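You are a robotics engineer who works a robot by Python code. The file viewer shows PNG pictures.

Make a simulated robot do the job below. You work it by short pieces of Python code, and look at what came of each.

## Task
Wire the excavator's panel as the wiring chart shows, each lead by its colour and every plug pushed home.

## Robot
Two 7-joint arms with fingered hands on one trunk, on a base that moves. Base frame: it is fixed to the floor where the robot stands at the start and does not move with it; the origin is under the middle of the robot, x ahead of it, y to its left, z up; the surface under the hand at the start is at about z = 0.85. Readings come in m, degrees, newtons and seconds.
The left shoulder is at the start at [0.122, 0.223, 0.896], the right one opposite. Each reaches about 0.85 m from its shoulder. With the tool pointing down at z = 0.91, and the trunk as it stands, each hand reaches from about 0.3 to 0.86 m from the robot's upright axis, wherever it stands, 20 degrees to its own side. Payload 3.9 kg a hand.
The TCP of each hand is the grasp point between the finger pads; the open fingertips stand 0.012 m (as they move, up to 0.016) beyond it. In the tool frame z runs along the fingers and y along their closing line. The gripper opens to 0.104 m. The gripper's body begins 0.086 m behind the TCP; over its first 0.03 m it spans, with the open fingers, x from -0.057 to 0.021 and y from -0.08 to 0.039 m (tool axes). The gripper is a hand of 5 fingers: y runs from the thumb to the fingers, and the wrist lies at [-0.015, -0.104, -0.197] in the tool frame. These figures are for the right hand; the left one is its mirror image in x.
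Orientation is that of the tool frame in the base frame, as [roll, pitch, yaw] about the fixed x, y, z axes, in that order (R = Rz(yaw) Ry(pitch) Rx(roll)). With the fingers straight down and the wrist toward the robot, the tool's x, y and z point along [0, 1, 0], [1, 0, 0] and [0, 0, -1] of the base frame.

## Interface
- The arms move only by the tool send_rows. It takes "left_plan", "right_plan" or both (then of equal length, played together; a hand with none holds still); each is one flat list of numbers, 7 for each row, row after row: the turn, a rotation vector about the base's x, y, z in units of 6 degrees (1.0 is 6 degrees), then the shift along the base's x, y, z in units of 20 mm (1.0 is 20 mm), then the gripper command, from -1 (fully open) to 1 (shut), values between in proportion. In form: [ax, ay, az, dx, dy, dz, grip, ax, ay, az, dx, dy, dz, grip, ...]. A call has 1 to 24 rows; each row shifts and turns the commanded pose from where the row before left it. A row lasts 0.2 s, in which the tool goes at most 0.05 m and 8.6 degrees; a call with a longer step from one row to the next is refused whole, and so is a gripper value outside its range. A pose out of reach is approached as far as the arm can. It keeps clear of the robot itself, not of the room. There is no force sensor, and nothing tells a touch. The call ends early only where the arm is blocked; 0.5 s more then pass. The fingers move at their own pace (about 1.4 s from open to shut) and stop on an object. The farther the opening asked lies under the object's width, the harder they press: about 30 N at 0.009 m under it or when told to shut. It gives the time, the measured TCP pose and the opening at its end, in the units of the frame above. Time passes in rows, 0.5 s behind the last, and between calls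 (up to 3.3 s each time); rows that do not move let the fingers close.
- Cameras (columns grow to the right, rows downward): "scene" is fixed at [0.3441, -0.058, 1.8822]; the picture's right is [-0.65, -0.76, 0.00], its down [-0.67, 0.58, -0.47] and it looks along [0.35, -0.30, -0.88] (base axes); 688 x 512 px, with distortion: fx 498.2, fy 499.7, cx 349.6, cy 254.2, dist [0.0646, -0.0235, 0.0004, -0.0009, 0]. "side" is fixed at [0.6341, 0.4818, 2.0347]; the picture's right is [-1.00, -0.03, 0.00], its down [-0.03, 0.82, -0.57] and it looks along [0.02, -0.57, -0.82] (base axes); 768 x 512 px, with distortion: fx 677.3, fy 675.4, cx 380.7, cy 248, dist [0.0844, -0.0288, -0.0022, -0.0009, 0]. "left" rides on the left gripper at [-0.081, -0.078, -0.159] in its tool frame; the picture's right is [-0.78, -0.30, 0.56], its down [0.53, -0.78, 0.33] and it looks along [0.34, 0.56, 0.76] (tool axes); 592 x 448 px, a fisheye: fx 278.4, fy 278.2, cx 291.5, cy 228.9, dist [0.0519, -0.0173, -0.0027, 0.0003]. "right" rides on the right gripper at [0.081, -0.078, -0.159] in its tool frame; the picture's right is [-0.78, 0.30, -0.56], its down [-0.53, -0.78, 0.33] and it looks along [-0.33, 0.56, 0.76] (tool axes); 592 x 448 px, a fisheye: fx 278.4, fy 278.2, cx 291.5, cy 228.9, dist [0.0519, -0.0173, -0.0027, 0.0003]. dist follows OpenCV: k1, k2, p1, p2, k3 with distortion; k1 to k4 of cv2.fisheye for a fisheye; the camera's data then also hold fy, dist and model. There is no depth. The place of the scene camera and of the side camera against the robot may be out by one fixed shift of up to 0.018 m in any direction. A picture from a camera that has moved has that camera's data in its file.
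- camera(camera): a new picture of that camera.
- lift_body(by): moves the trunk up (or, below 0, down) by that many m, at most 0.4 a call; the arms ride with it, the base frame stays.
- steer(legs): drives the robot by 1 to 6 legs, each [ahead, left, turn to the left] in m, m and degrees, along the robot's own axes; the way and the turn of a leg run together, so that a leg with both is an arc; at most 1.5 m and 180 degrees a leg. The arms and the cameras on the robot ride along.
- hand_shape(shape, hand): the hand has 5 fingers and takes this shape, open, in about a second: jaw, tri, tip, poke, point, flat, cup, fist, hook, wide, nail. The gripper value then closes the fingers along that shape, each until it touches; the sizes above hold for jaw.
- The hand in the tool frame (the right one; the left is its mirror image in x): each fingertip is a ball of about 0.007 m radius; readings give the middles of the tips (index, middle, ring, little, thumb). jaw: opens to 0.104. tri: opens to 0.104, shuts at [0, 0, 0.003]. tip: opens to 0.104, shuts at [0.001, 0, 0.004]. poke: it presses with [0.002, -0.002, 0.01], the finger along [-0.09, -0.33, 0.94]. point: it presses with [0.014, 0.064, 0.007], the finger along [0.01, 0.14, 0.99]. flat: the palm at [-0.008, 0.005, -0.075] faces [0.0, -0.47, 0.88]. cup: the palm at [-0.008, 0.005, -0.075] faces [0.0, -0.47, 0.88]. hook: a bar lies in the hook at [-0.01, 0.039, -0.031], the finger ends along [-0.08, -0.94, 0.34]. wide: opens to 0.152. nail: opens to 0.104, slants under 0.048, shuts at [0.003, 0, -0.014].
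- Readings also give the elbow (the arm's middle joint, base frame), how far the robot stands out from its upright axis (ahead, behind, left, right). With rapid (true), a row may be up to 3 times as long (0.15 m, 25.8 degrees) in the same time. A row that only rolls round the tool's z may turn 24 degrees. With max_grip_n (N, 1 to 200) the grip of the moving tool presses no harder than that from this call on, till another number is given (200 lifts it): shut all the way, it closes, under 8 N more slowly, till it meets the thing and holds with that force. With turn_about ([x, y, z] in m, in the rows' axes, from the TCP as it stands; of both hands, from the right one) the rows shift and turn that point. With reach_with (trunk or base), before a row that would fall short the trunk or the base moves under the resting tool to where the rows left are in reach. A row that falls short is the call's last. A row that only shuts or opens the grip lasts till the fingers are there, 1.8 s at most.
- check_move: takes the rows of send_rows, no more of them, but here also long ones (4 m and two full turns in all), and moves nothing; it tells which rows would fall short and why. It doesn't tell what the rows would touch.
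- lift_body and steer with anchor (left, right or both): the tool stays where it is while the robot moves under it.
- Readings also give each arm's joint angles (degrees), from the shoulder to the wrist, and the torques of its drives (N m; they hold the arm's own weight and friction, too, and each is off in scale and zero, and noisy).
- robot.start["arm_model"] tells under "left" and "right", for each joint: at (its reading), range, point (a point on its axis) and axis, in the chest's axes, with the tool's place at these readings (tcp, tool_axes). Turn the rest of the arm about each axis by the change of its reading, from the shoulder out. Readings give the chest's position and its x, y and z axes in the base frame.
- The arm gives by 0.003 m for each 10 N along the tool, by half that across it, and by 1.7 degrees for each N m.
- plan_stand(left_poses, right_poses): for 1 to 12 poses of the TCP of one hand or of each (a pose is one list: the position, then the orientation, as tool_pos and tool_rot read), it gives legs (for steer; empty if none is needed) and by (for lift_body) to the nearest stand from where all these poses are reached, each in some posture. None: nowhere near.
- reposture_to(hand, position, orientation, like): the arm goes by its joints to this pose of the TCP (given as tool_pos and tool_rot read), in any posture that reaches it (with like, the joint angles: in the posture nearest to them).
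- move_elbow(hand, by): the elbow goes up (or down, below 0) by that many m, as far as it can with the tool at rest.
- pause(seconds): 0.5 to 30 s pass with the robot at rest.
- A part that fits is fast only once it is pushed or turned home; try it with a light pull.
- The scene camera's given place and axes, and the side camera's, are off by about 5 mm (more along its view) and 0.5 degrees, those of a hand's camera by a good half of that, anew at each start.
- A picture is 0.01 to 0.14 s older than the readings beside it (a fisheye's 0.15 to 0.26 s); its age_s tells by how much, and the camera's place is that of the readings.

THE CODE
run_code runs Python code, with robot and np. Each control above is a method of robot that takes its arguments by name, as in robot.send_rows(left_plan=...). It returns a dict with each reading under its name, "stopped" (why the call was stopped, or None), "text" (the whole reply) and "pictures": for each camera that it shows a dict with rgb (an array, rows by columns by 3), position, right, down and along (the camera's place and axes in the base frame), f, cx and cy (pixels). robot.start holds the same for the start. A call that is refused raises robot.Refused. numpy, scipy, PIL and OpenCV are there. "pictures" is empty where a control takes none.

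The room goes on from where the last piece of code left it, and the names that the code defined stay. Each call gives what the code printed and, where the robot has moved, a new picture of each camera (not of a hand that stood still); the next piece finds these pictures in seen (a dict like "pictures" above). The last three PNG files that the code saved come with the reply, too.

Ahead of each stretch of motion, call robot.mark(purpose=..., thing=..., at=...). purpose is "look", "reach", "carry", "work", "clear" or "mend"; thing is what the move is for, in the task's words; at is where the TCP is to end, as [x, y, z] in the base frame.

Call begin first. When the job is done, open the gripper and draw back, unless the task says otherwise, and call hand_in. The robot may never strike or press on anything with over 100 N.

Request:
begin()

```text
The code runs in /workdir/runs/start0.
t: 0.0
left_tool_pos: [0.4914, 0.0711, 1.1556]
left_tool_rot: [-179.9, 0.0, 90.0]
left_opening: 0.1038
left_shape: jaw
left_fingertips: [[-0.0058, 0.0579, 0.0025], [0.0113, 0.0592, 0.0041], [0.0282, 0.0601, 0.0006], [0.0438, 0.057, -0.0189], [-0.0006, -0.059, 0.002]]
left_joint angles: [163.4, 16.4, -71.2, 67.8, 93.6, -115.3, 54.4]
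left_joint torques: [10.9, 1.24, 3.31, -1.96, -0.46, 0.4, 0.13]
left_elbow: [0.3246, 0.2985, 1.1445]
right_tool_pos: [0.3629, -0.3506, 1.1234]
right_tool_rot: [-179.8, -0.1, 90.0]
right_opening: 0.1036
right_shape: jaw
right_fingertips: [[0.0061, 0.0582, 0.0035], [-0.0105, 0.0589, 0.0043], [-0.0276, 0.0593, -0.0001], [-0.0427, 0.0572, -0.0193], [-0.0007, -0.0594, 0.002]]
right_joint angles: [34.2, 124.5, 49.3, 91.5, -57.8, 105.0, -152.2]
right_joint torques: [3.15, 9.01, 2.3, -4.98, -0.45, -1.08, 0.01]
right_elbow: [0.0971, -0.4854, 1.092]
trunk travel left (down, up): [-0.05, 0.341]
robot x, y, heading: [0.0, 0.001, -0.2]
stands out: [0.568, 0.457, 0.373, 0.563]
chest position: [0.088, -0.0016, 0.911]
chest axes: [[0.9164, 0.0005, -0.4002], [0.0, 1.0, 0.0013], [0.4002, -0.0012, 0.9164]]
at 0 s; pictures: scene, right, left, side
```

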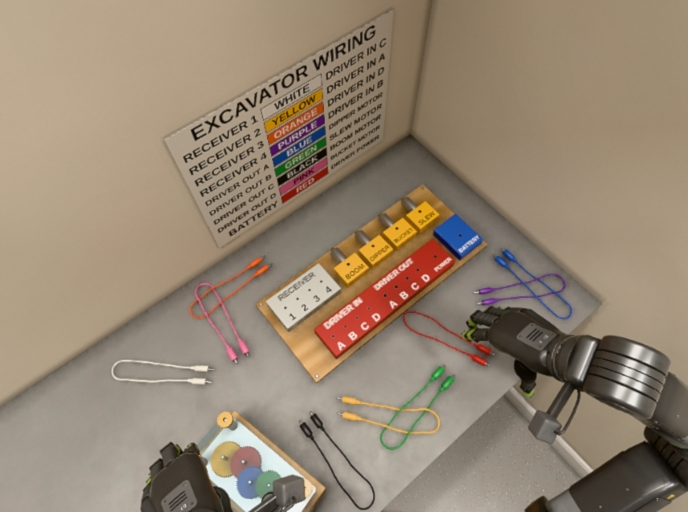

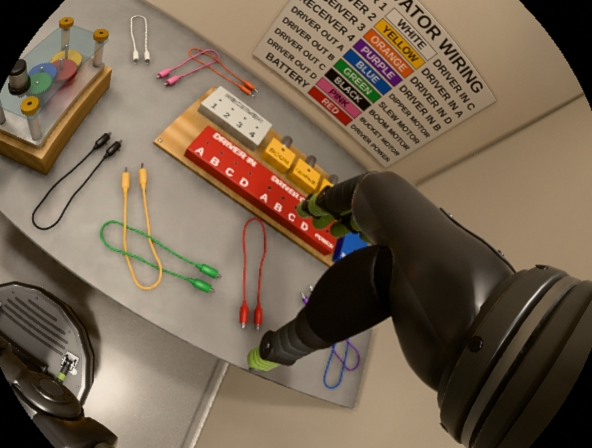

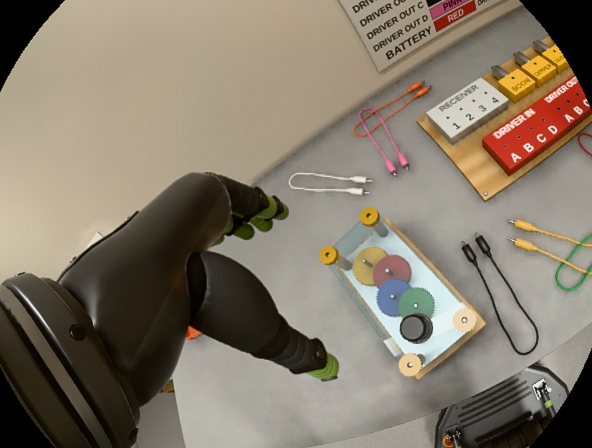

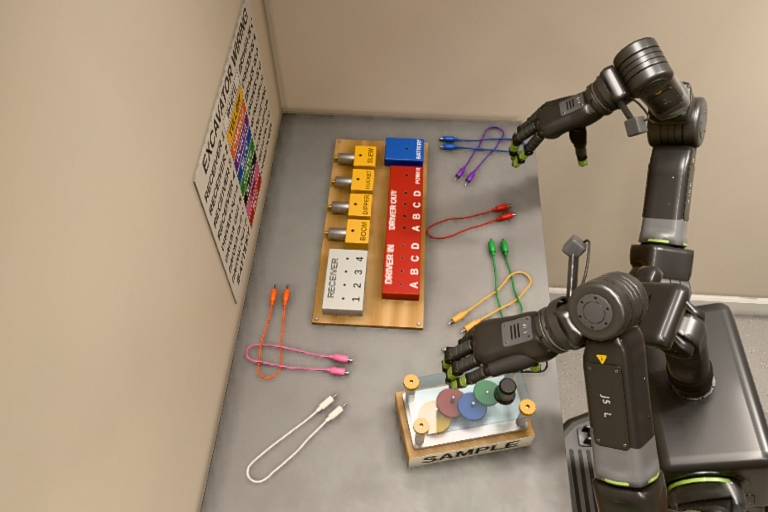

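```python
import cv2, os, json
from PIL import Image
print(os.getcwd())
print(robot.start.keys())
P0=robot.start['pictures']
for k,v in P0.items():
    print(k,{a:(b if a!='rgb' else b.shape) for a,b in v.items()})
    Image.fromarray(v['rgb']).save(f'start_{k}.png')
def crop(img,x0,y0,x1,y1,s,name):
    im=Image.fromarray(img[y0:y1,x0:x1]).resize(((x1-x0)*s,(y1-y0)*s),Image.LANCZOS); im.save(name)
crop(P0['scene']['rgb'],150,0,420,260,4,'c1.png')
crop(P0['scene']['rgb'],240,170,520,400,4,'c2.png')
crop(P0['side']['rgb'],230,100,560,400,4,'c3.png')
print(robot.start['arm_model'])
print(robot.start['text'])
```

```text
/workdir/runs/start0
dict_keys(['stopped', 'text', 't', 'left_tool_pos', 'left_tool_rot', 'left_opening', 'left_shape', 'left_fingertips', 'left_joint angles', 'left_joint torques', 'left_elbow', 'right_tool_pos', 'right_tool_rot', 'right_opening', 'right_shape', 'right_fingertips', 'right_joint angles', 'right_joint torques', 'right_elbow', 'trunk travel left (down, up)', 'robot x, y, heading', 'stands out', 'chest position', 'chest axes', 'pictures', 'arm_model'])
scene {'position': array([ 0.3441, -0.058 ,  1.8822]), 'right': array([-0.6543, -0.7562,  0.    ]), 'down': array([-0.6692,  0.5791, -0.4657]), 'along': array([ 0.3522, -0.3047, -0.8849]), 'f': 498.2, 'cx': 349.6, 'cy': 254.2, 'fy': 499.7, 'dist': array([ 0.0646, -0.0235,  0.0004, -0.0009,  0.    ]), 'model': 'radial', 'age_s': 0.045, 'rgb': (512, 688, 3)}
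right {'position': array([ 0.2851, -0.2699,  1.2826]), 'right': array([ 0.2972, -0.7762,  0.556 ]), 'down': array([-0.7776, -0.5347, -0.3309]), 'along': array([ 0.5542, -0.3339, -0.7625]), 'f': 278.4, 'cx': 291.5, 'cy': 228.9, 'fy': 278.2, 'dist': array([ 0.0519, -0.0173, -0.0027,  0.0003]), 'model': 'fisheye', 'age_s': 0.169, 'rgb': (448, 592, 3)}
left {'position': array([ 0.4134, -0.0109,  1.3154]), 'right': array([-0.2965, -0.7766, -0.5559]), 'down': array([-0.7783,  0.5337, -0.3306]), 'along': array([ 0.5534,  0.3347, -0.7627]), 'f': 278.4, 'cx': 291.5, 'cy': 228.9, 'fy': 278.2, 'dist': array([ 0.0519, -0.0173, -0.0027,  0.0003]), 'model': 'fisheye', 'age_s': 0.203, 'rgb': (448, 592, 3)}
side {'position': array([0.6341, 0.4818, 2.0347]), 'right': array([-0.9994, -0.0338,  0.    ]), 'down': array([-0.0277,  0.8182, -0.5742]), 'along': array([ 0.0194, -0.5739, -0.8187]), 'f': 677.3, 'cx': 380.7, 'cy': 248.0, 'fy': 675.4, 'dist': array([ 0.0844, -0.0288, -0.0022, -0.0009,  0.    ]), 'model': 'radial', 'age_s': 0.025, 'rgb': (512, 768, 3)}
{'left': {'at': [163.42, 16.35, -71.22, 67.82, 93.65, -115.26, 54.4], 'range': [[-66.0, 170.0], [-23.0, 147.0], [-147.0, 147.0], [2.0, 144.0], [-164.0, 164.0], [-115.0, 115.0], [-172.0, 172.0]], 'point': [[0.038, 0.1547, -0.0001], [0.038, 0.2242, -0.0002], [0.0647, 0.252, 0.0902], [0.1224, 0.2986, 0.3081], [0.1182, 0.2397, 0.3873], [0.0948, 0.0888, 0.525], [0.1428, 0.0887, 0.498]], 'axis': [[-0.0005, -1.0, 0.0012], [-0.9591, 0.0009, 0.2832], [-0.2719, -0.2825, -0.9199], [0.9335, -0.3096, -0.1808], [0.1138, 0.734, -0.6695], [-0.3988, -0.5835, -0.7075], [-0.8715, 0.0011, 0.4903]], 'slides': [False, False, False, False, False, False, False], 'tcp': [0.2696, 0.0735, 0.3862], 'tool_axes': [[0.0001, 1.0, -0.002], [0.9161, 0.0007, 0.4009], [0.4009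, -0.0019, -0.9161]]}, 'right': {'at': [34.23, 124.53, 49.28, 91.53, -57.81, 104.95, -152.17], 'range': [[-66.0, 170.0], [-23.0, 147.0], [-147.0, 147.0], [2.0, 144.0], [-164.0, 164.0], [-115.0, 115.0], [-172.0, 172.0]], 'point': [[0.0378, -0.1523, 0.0002], [0.0378, -0.2219, 0.0003], [0.0063, -0.3028, 0.0464], [-0.0634, -0.4829, 0.1716], [-0.0509, -0.4553, 0.2656], [-0.0108, -0.3623, 0.4446], [0.0371, -0.3624, 0.4176]], 'axis': [[-0.0005, -1.0, 0.0012], [-0.8255, -0.0002, -0.5643], [-0.3203, -0.8231, 0.4689], [-0.9288, 0.3703, 0.0155], [0.1949, 0.4524, 0.8702], [-0.228, 0.8838, -0.4085], [0.8714, -0.0019, -0.4906]], 'slides': [False, False, False, False, False, False, False], 'tcp': [0.1639, -0.3478, 0.3057], 'tool_axes': [[0.0011, 1.0, -0.0019], [0.9162, -0.0003, 0.4007], [0.4007, -0.0022, -0.9162]]}}
t: 0.0
left_tool_pos: [0.4914, 0.0711, 1.1556]
left_tool_rot: [-179.9, 0.0, 90.0]
left_opening: 0.1038
left_shape: jaw
left_fingertips: [[-0.0058, 0.0579, 0.0025], [0.0113, 0.0592, 0.0041], [0.0282, 0.0601, 0.0006], [0.0438, 0.057, -0.0189], [-0.0006, -0.059, 0.002]]
left_joint angles: [163.4, 16.4, -71.2, 67.8, 93.6, -115.3, 54.4]
left_joint torques: [10.9, 1.24, 3.31, -1.96, -0.46, 0.4, 0.13]
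left_elbow: [0.3246, 0.2985, 1.1445]
right_tool_pos: [0.3629, -0.3506, 1.1234]
right_tool_rot: [-179.8, -0.1, 90.0]
right_opening: 0.1036
right_shape: jaw
right_fingertips: [[0.0061, 0.0582, 0.0035], [-0.0105, 0.0589, 0.0043], [-0.0276, 0.0593, -0.0001], [-0.0427, 0.0572, -0.0193], [-0.0007, -0.0594, 0.002]]
right_joint angles: [34.2, 124.5, 49.3, 91.5, -57.8, 105.0, -152.2]
right_joint torques: [3.15, 9.01, 2.3, -4.98, -0.45, -1.08, 0.01]
right_elbow: [0.0971, -0.4854, 1.092]
trunk travel left (down, up): [-0.05, 0.341]
robot x, y, heading: [0.0, 0.001, -0.2]
stands out: [0.568, 0.457, 0.373, 0.563]
chest position: [0.088, -0.0016, 0.911]
chest axes: [[0.9164, 0.0005, -0.4002], [0.0, 1.0, 0.0013], [0.4002, -0.0012, 0.9164]]
at 0 s; pictures: c1.png, c2.png, c3.png
```

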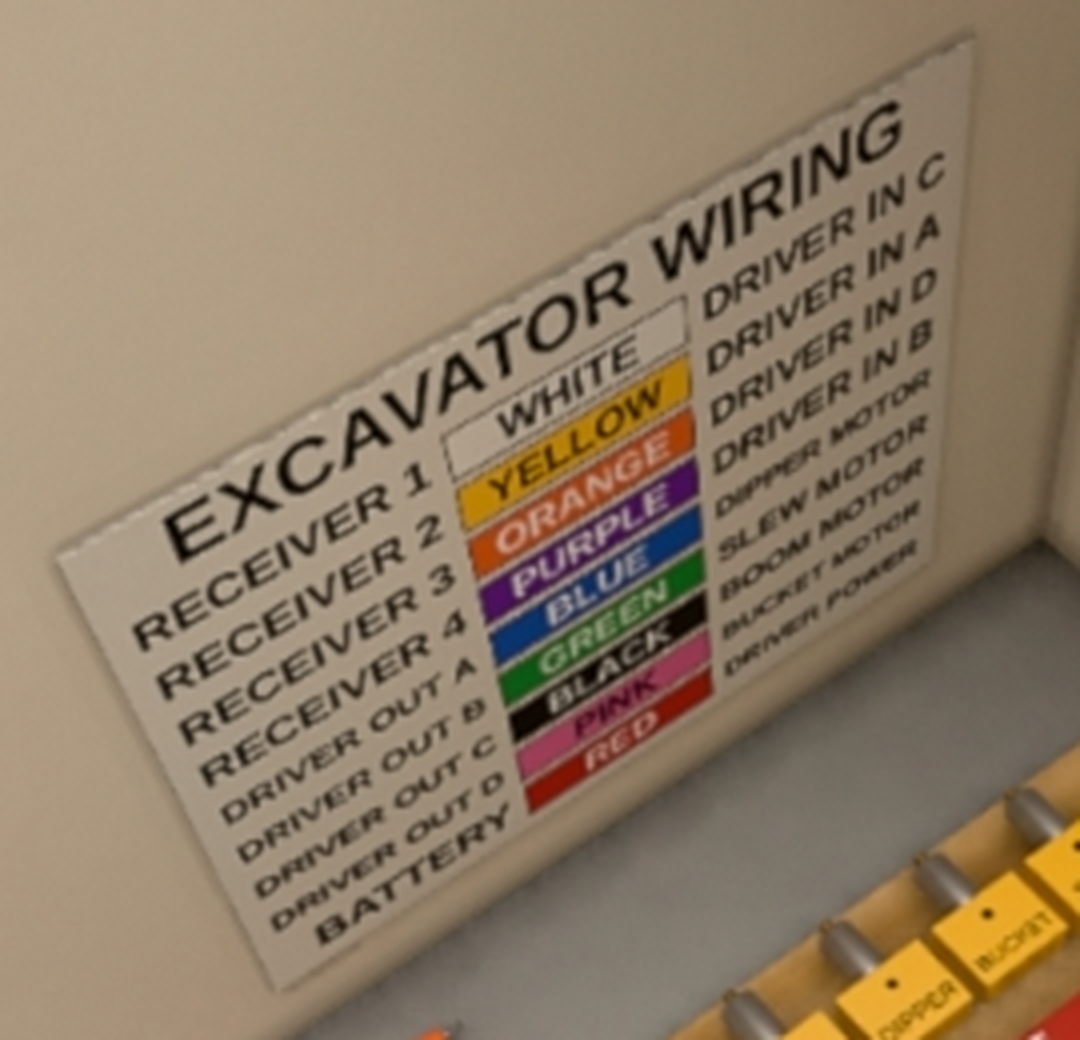

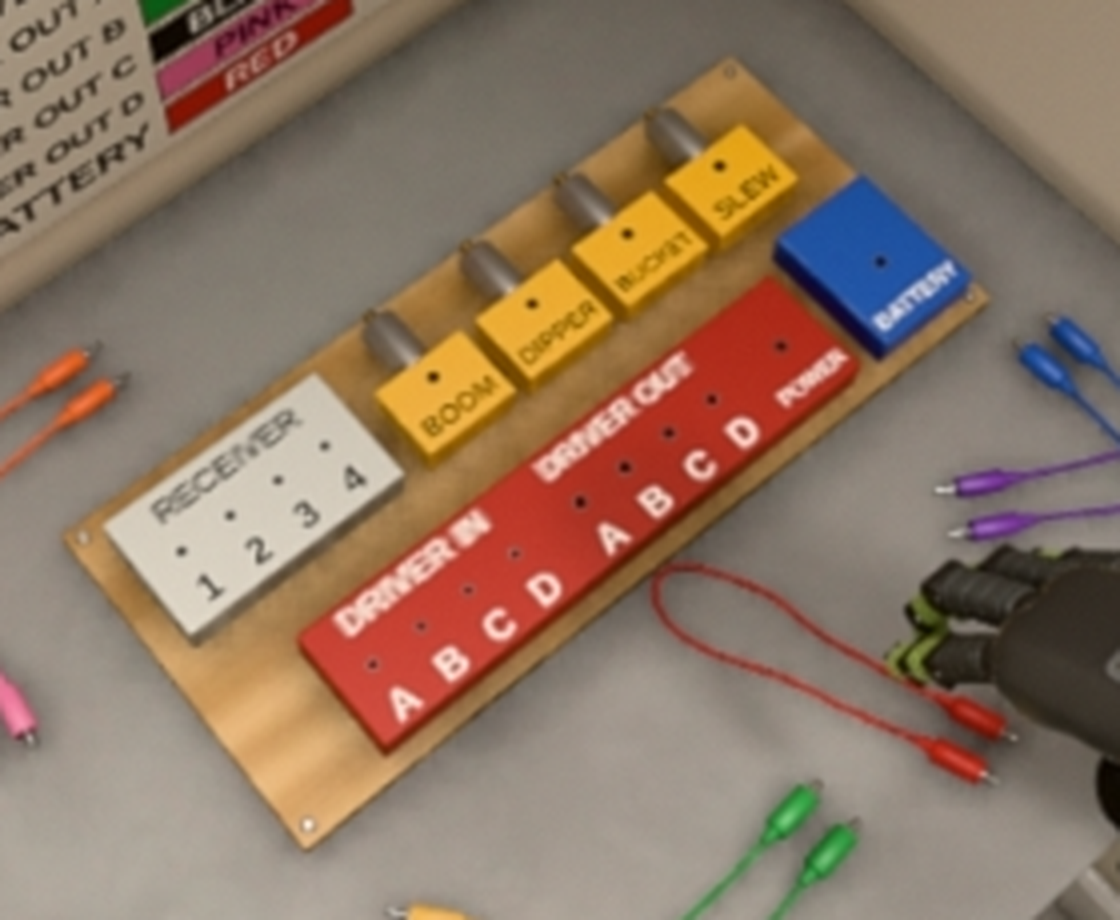

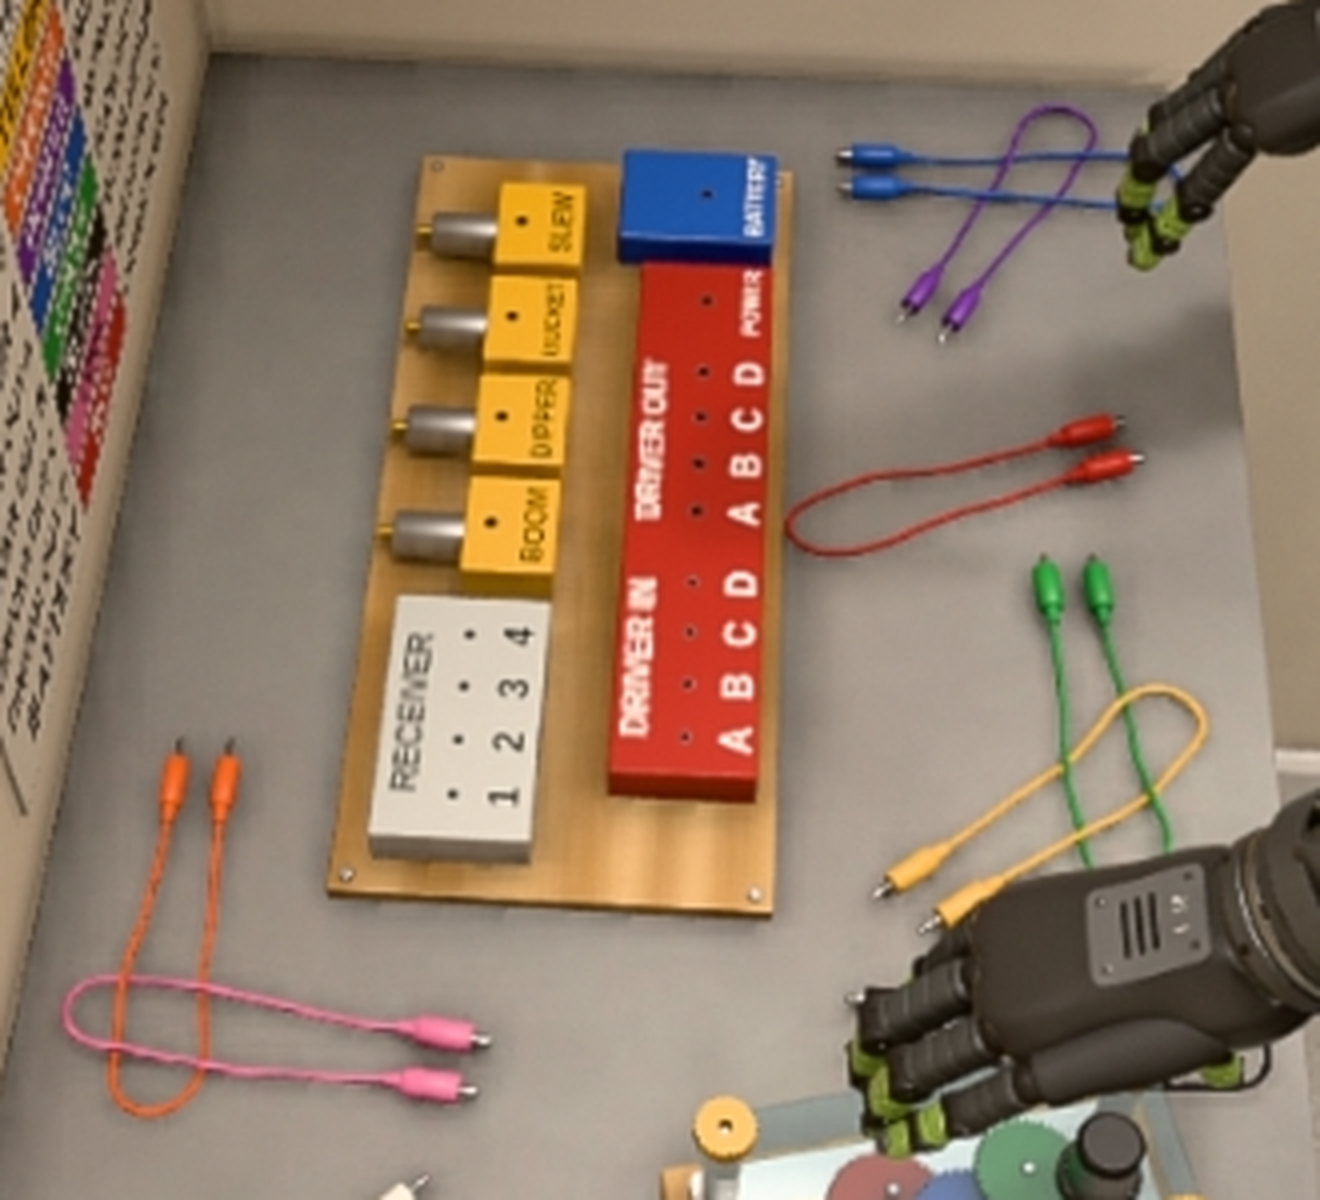

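```python
import time
from scipy.spatial.transform import Rotation as Rot
from scipy.optimize import least_squares
np.set_printoptions(precision=4,suppress=True,linewidth=160)
def camR(c):
    R=np.array([c['right'],c['down'],c['along']],float)
    U,S,Vt=np.linalg.svd(R); return U@Vt
def proj_c(c,Xc):
    Xc=np.atleast_2d(Xc); d=c['dist']
    if c['model']=='fisheye':
        r=np.hypot(Xc[:,0],Xc[:,1]); th=np.arctan2(r,Xc[:,2])
        td=th*(1+d[0]*th**2+d[1]*th**4+d[2]*th**6+d[3]*th**8)
        s=td/np.maximum(r,1e-12); x=Xc[:,0]*s; y=Xc[:,1]*s
    else:
        a=Xc[:,0]/Xc[:,2]; b=Xc[:,1]/Xc[:,2]; r2=a*a+b*b
        k=1+d[0]*r2+d[1]*r2**2+d[4]*r2**3
        x=a*k+2*d[2]*a*b+d[3]*(r2+2*a*a); y=b*k+d[2]*(r2+2*b*b)+2*d[3]*a*b
    return np.c_[c['f']*x+c['cx'],c['fy']*y+c['cy']]
def proj(c,X):
    X=np.atleast_2d(np.array(X,float))
    return proj_c(c,(X-c['position'])@camR(c).T)
def ray(c,uv):
    K=np.array([[c['f'],0,c['cx']],[0,c['fy'],c['cy']],[0,0,1]])
    if c['model']=='fisheye':
        x=(uv[0]-c['cx'])/c['f']; y=(uv[1]-c['cy'])/c['fy']; td=np.hypot(x,y); d=c['dist']; th=td
        for i in range(20):
            f=th*(1+d[0]*th**2+d[1]*th**4+d[2]*th**6+d[3]*th**8)-td
            th-=f/(1+3*d[0]*th**2+5*d[1]*th**4+7*d[2]*th**6+9*d[3]*th**8)
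        v=np.array([x/td*np.sin(th),y/td*np.sin(th),np.cos(th)])
    else:
        p=cv2.undistortPoints(np.array([[uv]],float),K,np.array(c['dist']))[0,0]
        v=np.array([p[0],p[1],1]); v/=np.linalg.norm(v)
    return camR(c).T@v
def onz(c,uv,z):
    r=ray(c,uv); return c['position']+r*(z-c['position'][2])/r[2]
def tri(obs):
    A=np.zeros((3,3));b=np.zeros(3)
    for c,uv in obs:
        r=ray(c,uv);M=np.eye(3)-np.outer(r,r);A+=M;b+=M@c['position']
    X=np.linalg.solve(A,b)
    return X,[np.round(proj(c,X)[0]-uv,1) for c,uv in obs]
def ortho(c,x0,x1,y0,y1,z,res=0.0005):
    # picture: up = +x, left = +y
    xs=np.arange(x1,x0,-res); ys=np.arange(y1,y0,-res)
    Xg,Yg=np.meshgrid(xs,ys,indexing='ij')
    uv=proj(c,np.c_[Xg.ravel(),Yg.ravel(),np.full(Xg.size,z)]).astype(np.float32)
    return cv2.remap(c['rgb'],uv[:,0].reshape(Xg.shape),uv[:,1].reshape(Xg.shape),cv2.INTER_CUBIC)
def c2(u,v): return ((u+.5)/4-.5+240,(v+.5)/4-.5+170)
def c3(u,v): return ((u+.5)/4-.5+230,(v+.5)/4-.5+100)
S_sc={'R1':(181,551),'R2':(230,515),'R3':(278,480),'R4':(324,446),'IA':(372,664),'IB':(421,626),'IC':(468,589),'ID':(514,553),'OA':(580,501),'OB':(625,467),'OC':(668,433),'OD':(712,399),'PW':(781,346),'BAT':(881,261),'BOOM':(433,377),'DIP':(532,303),'BUC':(627,233),'SLEW':(719,166),'s1':(307,825),'s2':(83,538),'s3':(729,72)}
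S_si={'R1':(453,794),'R2':(458,739),'R3':(464,686),'R4':(470,634),'IA':(685,737),'IB':(688,684),'IC':(690,632),'ID':(692,582),'OA':(696,511),'OB':(698,463),'OC':(701,417),'OD':(703,372),'PW':(707,301),'BAT':(707,194),'BOOM':(491,521),'DIP':(502,416),'BUC':(512,316),'SLEW':(521,220),'s1':(754,894),'s2':(346,875),'s3':(437,166)}
SK={}
for k in S_sc:
    X,e=tri([(P0['scene'],c2(*S_sc[k])),(P0['side'],c3(*S_si[k]))]); SK[k]=X
    print(k,X,e)
Image.fromarray(ortho(P0['side'],0.2,1.0,-0.7,0.5,0.855,0.001)).save('o1.png')
Image.fromarray(ortho(P0['scene'],0.2,1.0,-0.7,0.5,0.855,0.001)).save('o2.png')
crop(P0['right']['rgb'],140,0,510,280,4,'c1.png')
```

```text
R1 [ 0.7364 -0.2127  0.8704] [array([0.2, 2. ]), array([-1.6, -1.5])]
R2 [ 0.7361 -0.2458  0.8693] [array([0.2, 2. ]), array([-1.6, -1.4])]
R3 [ 0.7352 -0.2786  0.8686] [array([0.2, 2. ]), array([-1.6, -1.5])]
R4 [ 0.7341 -0.3106  0.8695] [array([0.2, 2.1]), array([-1.6, -1.5])]
IA [ 0.6209 -0.2507  0.8687] [array([0.2, 1.9]), array([-1.5, -1.2])]
IB [ 0.62   -0.284   0.8674] [array([0.2, 2. ]), array([-1.5, -1.3])]
IC [ 0.6194 -0.3168  0.867 ] [array([0.2, 1.9]), array([-1.5, -1.3])]
ID [ 0.6188 -0.3496  0.8661] [array([0.2, 1.9]), array([-1.4, -1.3])]
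OA [ 0.6176 -0.3974  0.8657] [array([0.2, 2. ]), array([-1.5, -1.4])]
OB [ 0.6168 -0.4307  0.8648] [array([0.2, 1.9]), array([-1.4, -1.3])]
OC [ 0.6157 -0.4627  0.8654] [array([0.2, 2. ]), array([-1.4, -1.4])]
OD [ 0.6151 -0.497   0.8634] [array([0.2, 2. ]), array([-1.5, -1.4])]
PW [ 0.6136 -0.551   0.8622] [array([0.1, 2.1]), array([-1.5, -1.5])]
BAT [ 0.6147 -0.6353  0.8616] [array([0.1, 2.2]), array([-1.5, -1.6])]
BOOM [ 0.7273 -0.3848  0.8688] [array([0.1, 1.9]), array([-1.4, -1.5])]
DIP [ 0.726  -0.4594  0.8669] [array([0.1, 2.2]), array([-1.6, -1.7])]
BUC [ 0.7245 -0.5337  0.8658] [array([0.1, 2.3]), array([-1.6, -1.8])]
SLEW [ 0.7229 -0.6081  0.8649] [array([0. , 2.2]), array([-1.4, -1.7])]
s1 [ 0.5843 -0.1751  0.8429] [array([0.2, 1.6]), array([-1.3, -1. ])]
s2 [ 0.7892 -0.1805  0.8423] [array([0.1, 2. ]), array([-1.6, -1.5])]
s3 [ 0.7783 -0.6758  0.8385] [array([-0. ,  2.4]), array([-1.5, -2. ])]
at 0 s; pictures: o1.png, o2.png, c1.png
```

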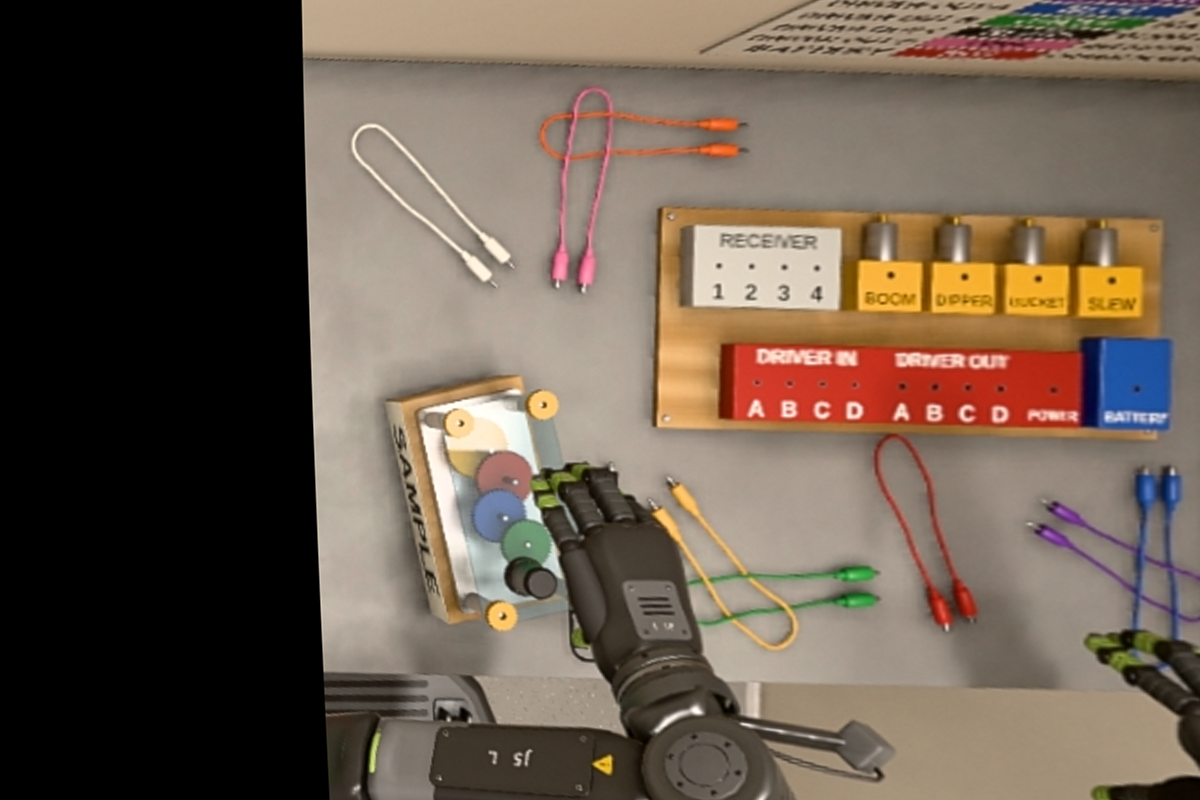

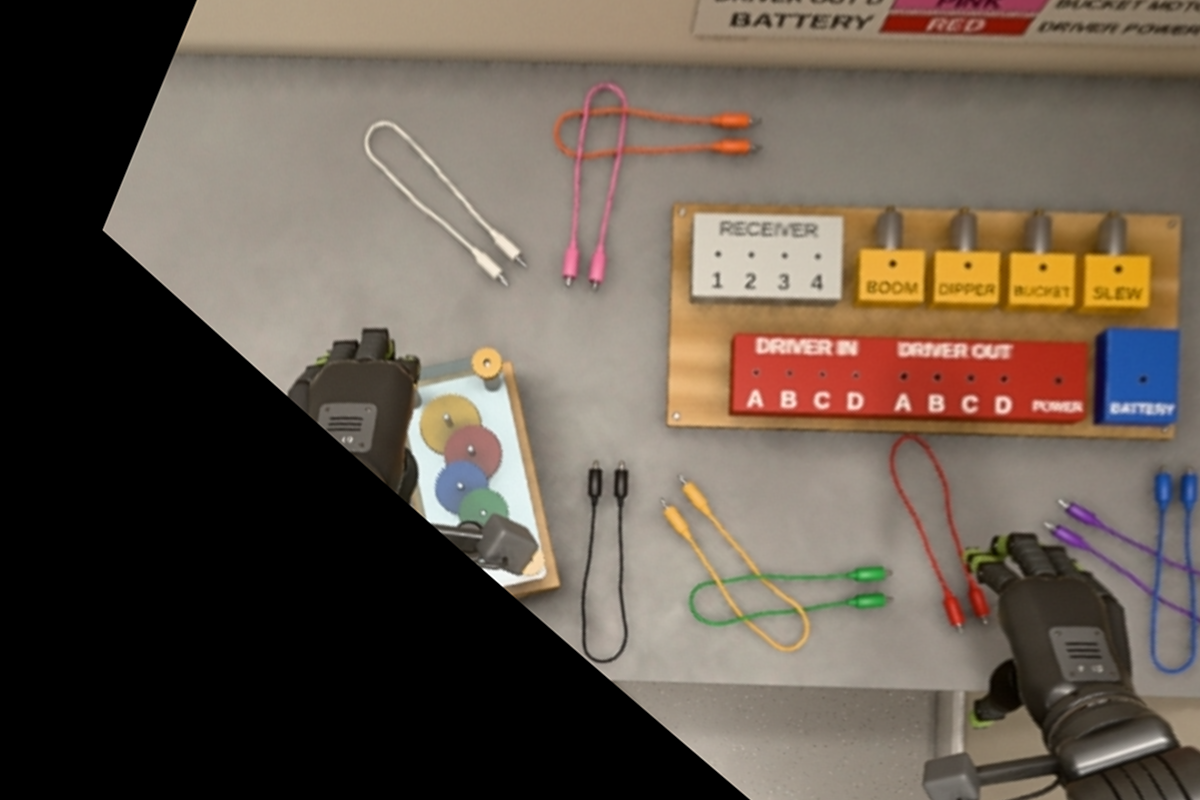

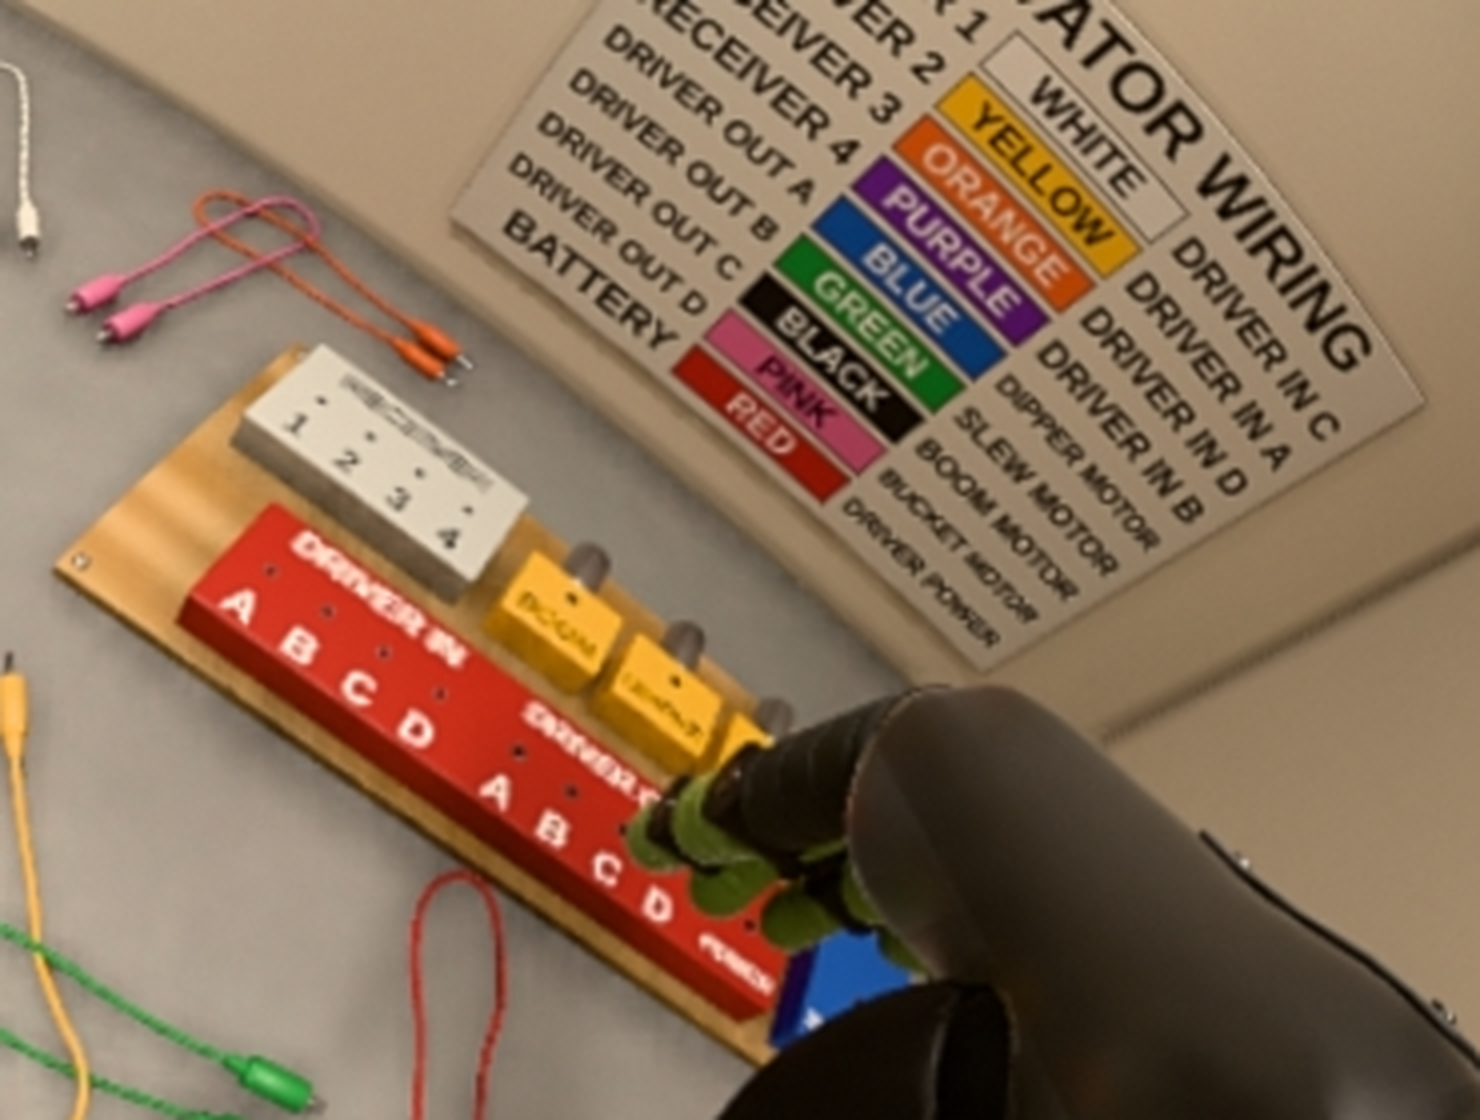

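```python
t0=time.time()
a=robot.camera(camera='left'); b=robot.camera(camera='left')
print(time.time()-t0,a.keys(),a['t'],b['t'])
print(np.abs(a['pictures']['left']['rgb'].astype(int)-b['pictures']['left']['rgb']).mean(), np.abs(a['pictures']['left']['rgb'].astype(int)-P0['left']['rgb']).mean())
print(a['text'])
from PIL import ImageDraw
def zoom(c,x0,y0,x1,y1,s,name=None,pts=None,tick=10,gain=1.0):
    img=c['rgb'] if isinstance(c,dict) else c
    x0,y0,x1,y1=[int(round(v)) for v in (x0,y0,x1,y1)]
    M=np.array([[1/s,0,x0-.5+.5/s],[0,1/s,y0-.5+.5/s]])
    im=cv2.warpAffine(img,M,((x1-x0)*s,(y1-y0)*s),flags=cv2.INTER_CUBIC|cv2.WARP_INVERSE_MAP)
    if gain!=1.0: im=(255*(im/255.)**(1/gain)).astype(np.uint8)
    im=Image.fromarray(im); d=ImageDraw.Draw(im)
    if tick:
        for x in range((x0+tick-1)//tick*tick,x1,tick):
            X=(x-x0+.5)*s-.5; d.line([X,0,X,6],fill=(255,255,0)); d.text((X-8,7),str(x),fill=(255,255,0))
        for y in range((y0+tick-1)//tick*tick,y1,tick):
            Y=(y-y0+.5)*s-.5; d.line([0,Y,6,Y],fill=(255,255,0)); d.text((8,Y-5),str(y),fill=(255,255,0))
    if pts is not None:
        for p in pts:
            col=p[2] if len(p)>2 else (0,255,255)
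            X=(p[0]-x0+.5)*s-.5;Y=(p[1]-y0+.5)*s-.5
            d.line([X-4,Y,X+4,Y],fill=col);d.line([X,Y-4,X,Y+4],fill=col)
    if name: im.save(name)
    return im
zoom(P0['left'],400,20,592,220,6,'c1.png')
zoom(P0['right'],140,70,370,280,5,'c2.png')
zoom(P0['right'],80,120,290,340,5,'c3.png')
```

```text
Traceback (most recent call last):
  File "code3", line 4, in <module>
    print(time.time()-t0,a.keys(),a['t'],b['t'])
                                  ~^^^^^
KeyError: 't'
at 0 s; pictures: none, as the robot has not moved
```

```python
print(a.keys())
print(np.abs(a['pictures']['left']['rgb'].astype(int)-b['pictures']['left']['rgb']).mean(), np.abs(a['pictures']['left']['rgb'].astype(int)-P0['left']['rgb']).mean())
print(a['text'])
from PIL import ImageDraw
def zoom(c,x0,y0,x1,y1,s,name=None,pts=None,tick=10,gain=1.0):
    img=c['rgb'] if isinstance(c,dict) else c
    x0,y0,x1,y1=[int(round(v)) for v in (x0,y0,x1,y1)]
    M=np.array([[1/s,0,x0-.5+.5/s],[0,1/s,y0-.5+.5/s]])
    im=cv2.warpAffine(img,M,((x1-x0)*s,(y1-y0)*s),flags=cv2.INTER_CUBIC|cv2.WARP_INVERSE_MAP)
    if gain!=1.0: im=(255*(im/255.)**(1/gain)).astype(np.uint8)
    im=Image.fromarray(im); d=ImageDraw.Draw(im)
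    if tick:
        for x in range((x0+tick-1)//tick*tick,x1,tick):
            X=(x-x0+.5)*s-.5; d.line([X,0,X,6],fill=(255,255,0)); d.text((X-8,7),str(x),fill=(255,255,0))
        for y in range((y0+tick-1)//tick*tick,y1,tick):
            Y=(y-y0+.5)*s-.5; d.line([0,Y,6,Y],fill=(255,255,0)); d.text((8,Y-5),str(y),fill=(255,255,0))
    if pts is not None:
        for p in pts:
            col=p[2] if len(p)>2 else (0,255,255)
            X=(p[0]-x0+.5)*s-.5;Y=(p[1]-y0+.5)*s-.5
            d.line([X-4,Y,X+4,Y],fill=col);d.line([X,Y-4,X,Y+4],fill=col)
    if name: im.save(name)
    return im
zoom(P0['left'],400,20,592,220,6,'c1.png')
zoom(P0['right'],140,70,370,280,5,'c2.png')
zoom(P0['right'],80,120,290,340,5,'c3.png')
```

```text
dict_keys(['stopped', 'text', 'taken', 'pictures'])
8.328195382882884 0.9119145652348777
taken
at 0 s; pictures: c1.png, c2.png, c3.png
```

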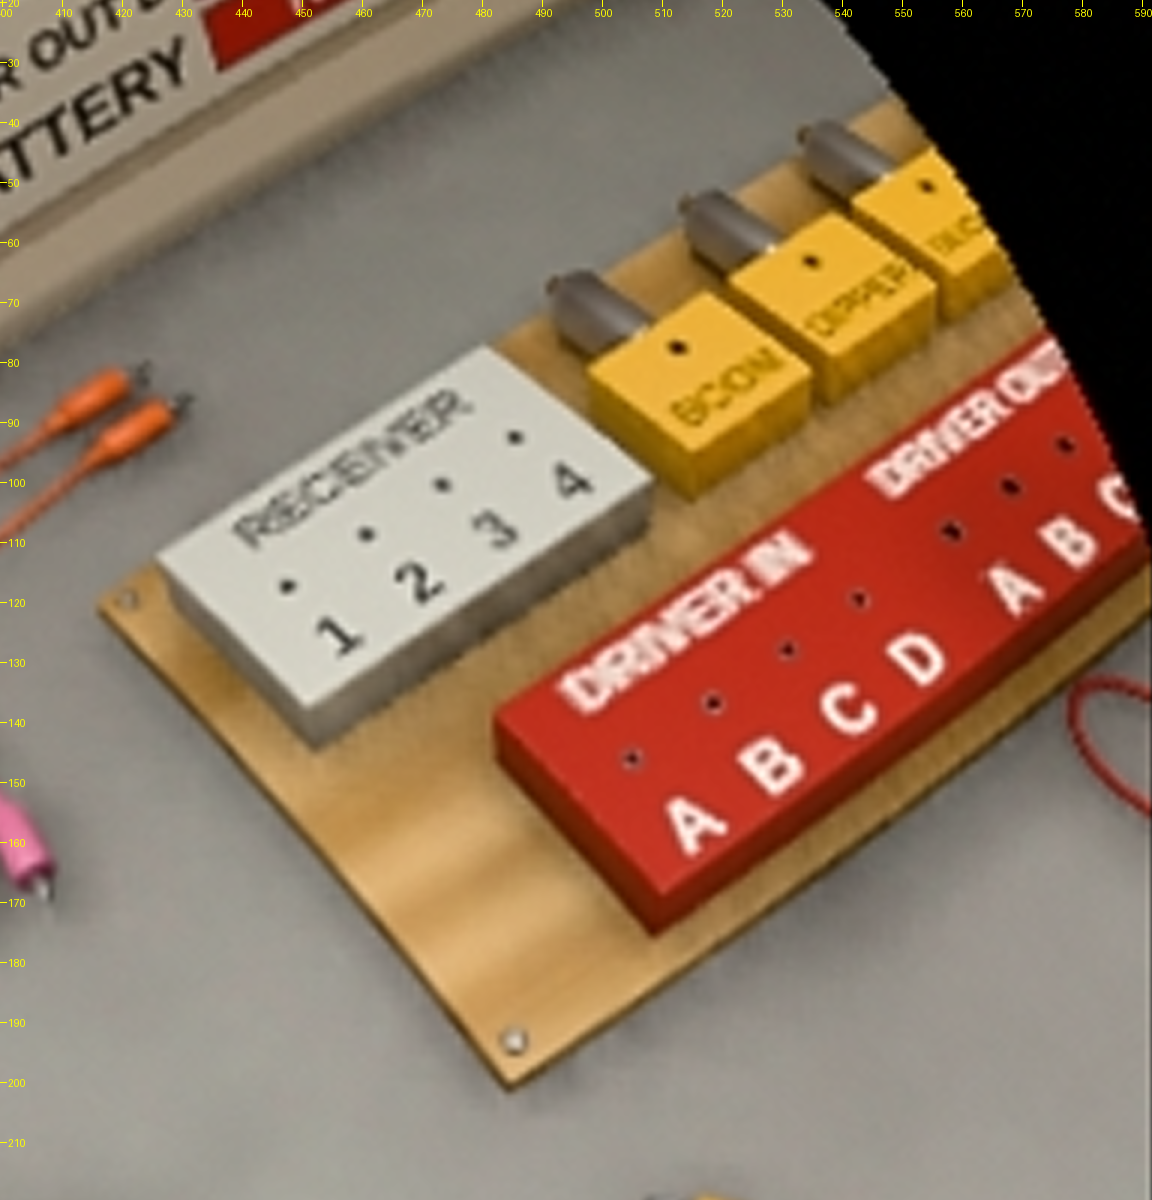

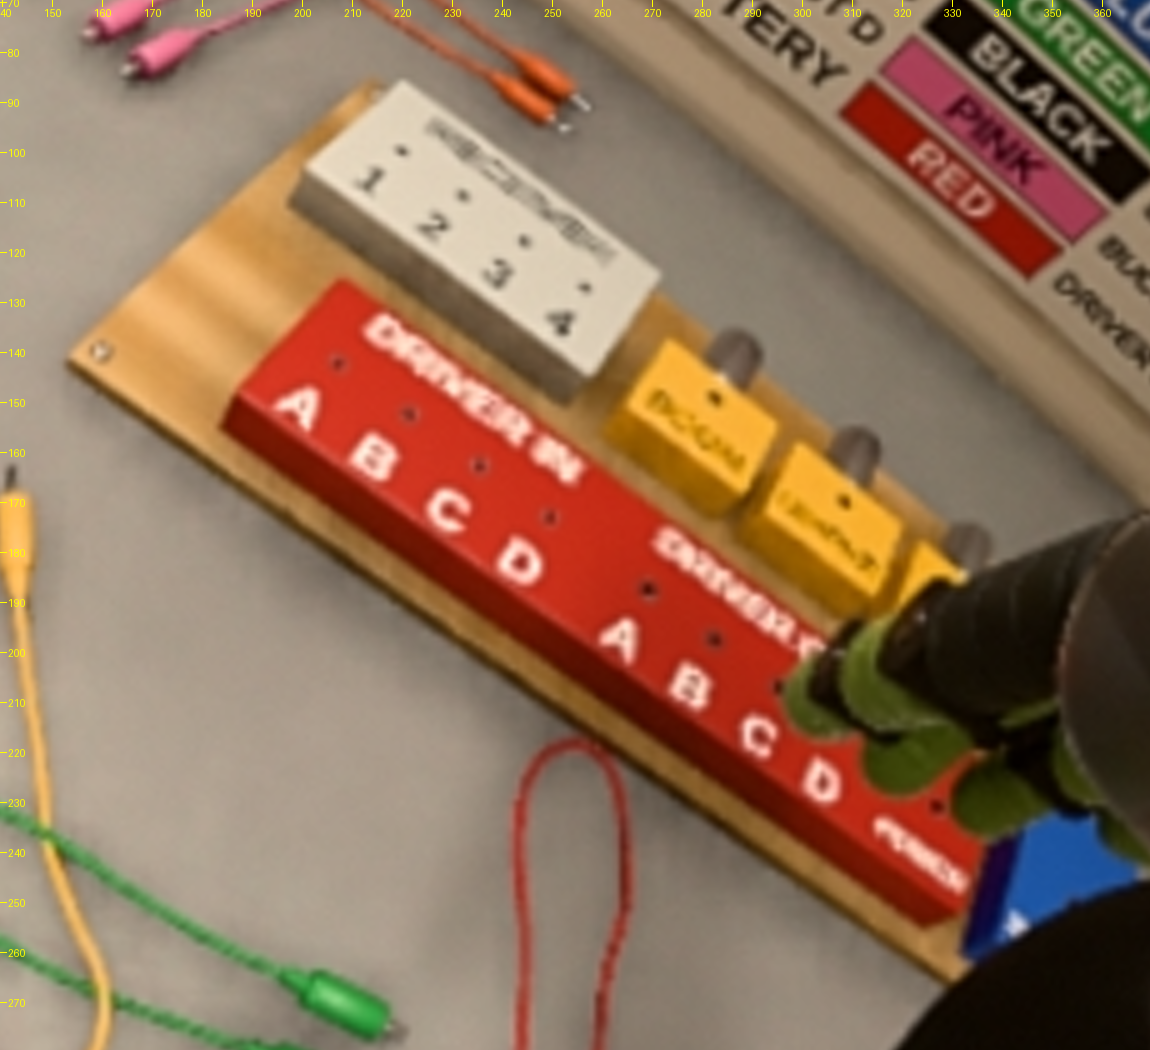

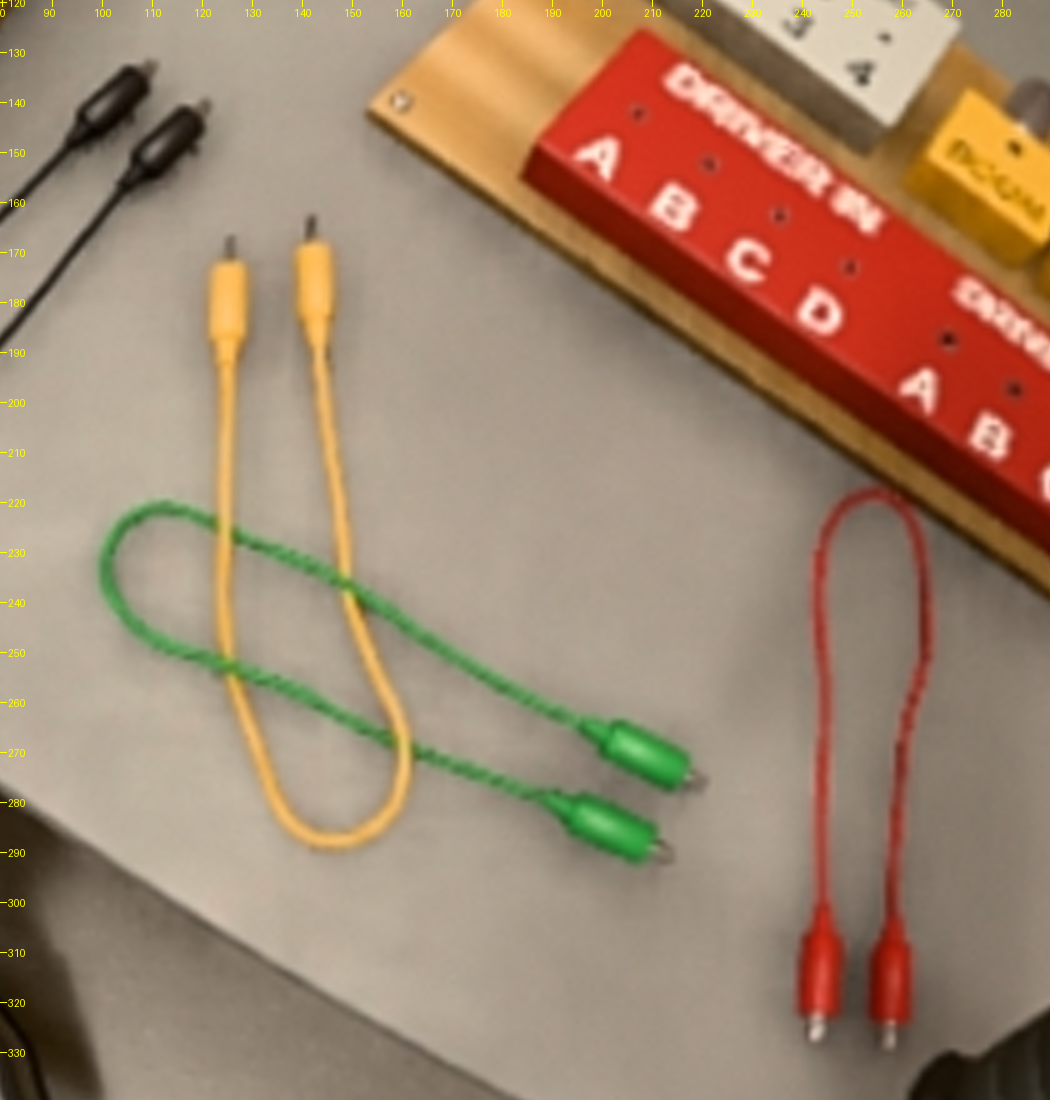

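```python
def zl(u,v,x0,y0,s): return np.array([(u+.5)/s-.5+x0,(v+.5)/s-.5+y0])
S_l={'R1':(287,586),'R2':(366,534),'R3':(442,484),'R4':(515,438),'IA':(631,758),'IB':(713,703),'IC':(787,650),'ID':(858,599),'OA':(951,531),'OB':(1010,486),'OC':(1065,445),'BOOM':(678,347),'DIP':(811,261),'BUC':(926,186),'s1':(514,1042),'s2':(128,600)}
S_r={'R1':(402,151),'R2':(462,196),'R3':(524,241),'R4':(585,287),'IA':(338,362),'IB':(409,414),'IC':(479,465),'ID':(550,517),'OA':(648,589),'OB':(714,638),'PW':(937,806),'BOOM':(714,398),'DIP':(844,500),'s1':(100,351)}
def blob(c,uv,r=3):
    img=c['rgb'].astype(float); g=img.max(2)
    x,y=int(round(uv[0])),int(round(uv[1]))
    w=g[y-r:y+r+1,x-r:x+r+1]; Y,X=np.mgrid[y-r:y+r+1,x-r:x+r+1]
    def f(p): return (p[2]+p[5]*(X-x)+p[6]*(Y-y)-p[3]*np.exp(-((X-p[0])**2+(Y-p[1])**2)/(2*p[4]**2))-w).ravel()
    s=least_squares(f,[uv[0],uv[1],np.median(w),np.median(w)-w.min(),1.0,0,0])
    return s.x[:2]
OBS0={'scene':{k:np.array(c2(*v)) for k,v in S_sc.items()},'side':{k:np.array(c3(*v)) for k,v in S_si.items()},
      'left':{k:zl(*v,400,20,6) for k,v in S_l.items()},'right':{k:zl(*v,140,70,5) for k,v in S_r.items()}}
for cn in OBS0:
    for k in OBS0[cn]:
        if k[0]!='s':
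            q=blob(P0[cn],OBS0[cn][k]); 
            if np.linalg.norm(q-OBS0[cn][k])<0.6: OBS0[cn][k]=q
            else: print('kept',cn,k,q-OBS0[cn][k])
# plug pin tips & body ends seen in several cameras
zoom(P0['left'],280,70,440,200,7,'c1.png')
zoom(P0['left'],450,200,592,300,7,'c2.png')
zoom(P0['right'],110,0,270,110,7,'c3.png')
def adj(c,p):
    c=dict(c); R=Rot.from_rotvec(p[3:6]).as_matrix()@camR(c) # perturbation in camera axes
    c['position']=c['position']+camR(c).T@p[:3]
    c['right'],c['down'],c['along']=R; return c
names=list(S_sc.keys()); cams=['scene','side','left','right']
def BA(x,ret=False):
    cp={cn:x[6*i:6*i+6] for i,cn in enumerate(cams)}; sh=x[24:27]; X=x[27:].reshape(-1,3)
    r=[];C={}
    for cn in cams:
        c=adj(P0[cn],cp[cn])
        if cn in('scene','side'): c['position']=c['position']+sh
        C[cn]=c
        for k,uv in OBS0[cn].items(): r+=list((proj(c,X[names.index(k)])[0]-uv)/0.2)
        s=1 if cn in('scene','side') else 0.55
        r+=list(cp[cn][:3]/(np.array([.004,.004,.007])*s))+list(cp[cn][3:]/(np.radians(.4)*s))
    r+=list(sh/0.009)
    for grp in (['R1','R2','R3','R4'],['IA','IB','IC','ID','OA','OB','OC','OD','PW'],['BOOM','DIP','BUC','SLEW'],['s1','s2','s3']):
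        z=X[[names.index(k) for k in grp],2]; r+=list((z-z.mean())/0.0002)
    if ret: return C,X
    return np.array(r)
x0=np.r_[np.zeros(27),np.array([SK[k] for k in names]).ravel()]
s=least_squares(BA,x0,x_scale=0.001)
C0,X=BA(s.x,True); print(s.cost,len(s.fun)-len(x0))
print(s.x[:24].reshape(4,6)*[1000,1000,1000,57.3,57.3,57.3],s.x[24:27])
for k,p in zip(names,X): print(k,p); SK[k]=p
cov=np.linalg.inv(s.jac.T@s.jac); print(np.sqrt(np.diag(cov))[27:33])
```

```text
11.541291846147077 101
[[-2.8089  1.5778  3.3372  0.4356  0.5131  0.0809]
 [ 1.3536 -2.2714 -1.4819  0.0254  0.0027  0.0807]
 [-0.199  -0.8125  4.244  -0.064   0.0804  0.1134]
 [ 0.3519  1.1516 -3.4653  0.1503  0.0368 -0.0997]] [-0.0007  0.0055  0.    ]
R1 [ 0.7293 -0.1907  0.8955]
R2 [ 0.7286 -0.2224  0.8955]
R3 [ 0.7279 -0.2541  0.8955]
R4 [ 0.7271 -0.2857  0.8955]
IA [ 0.6164 -0.2277  0.8957]
IB [ 0.6156 -0.2594  0.8957]
IC [ 0.6149 -0.2909  0.8957]
ID [ 0.6141 -0.3226  0.8957]
OA [ 0.613  -0.3681  0.8958]
OB [ 0.6123 -0.3999  0.8957]
OC [ 0.6115 -0.4317  0.8957]
OD [ 0.6107 -0.4632  0.8957]
PW [ 0.6094 -0.5147  0.8957]
BAT [ 0.6106 -0.5948  0.8959]
BOOM [ 0.7204 -0.3568  0.8957]
DIP [ 0.7187 -0.4283  0.8956]
BUC [ 0.717  -0.4996  0.8957]
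SLEW [ 0.7154 -0.5708  0.8956]
s1 [ 0.5804 -0.1541  0.8698]
s2 [ 0.7803 -0.1586  0.8698]
s3 [ 0.7693 -0.6359  0.8698]
[0.0039 0.0021 0.0044 0.0039 0.0022 0.0044]
at 0 s; pictures: c1.png, c2.png, c3.png
```

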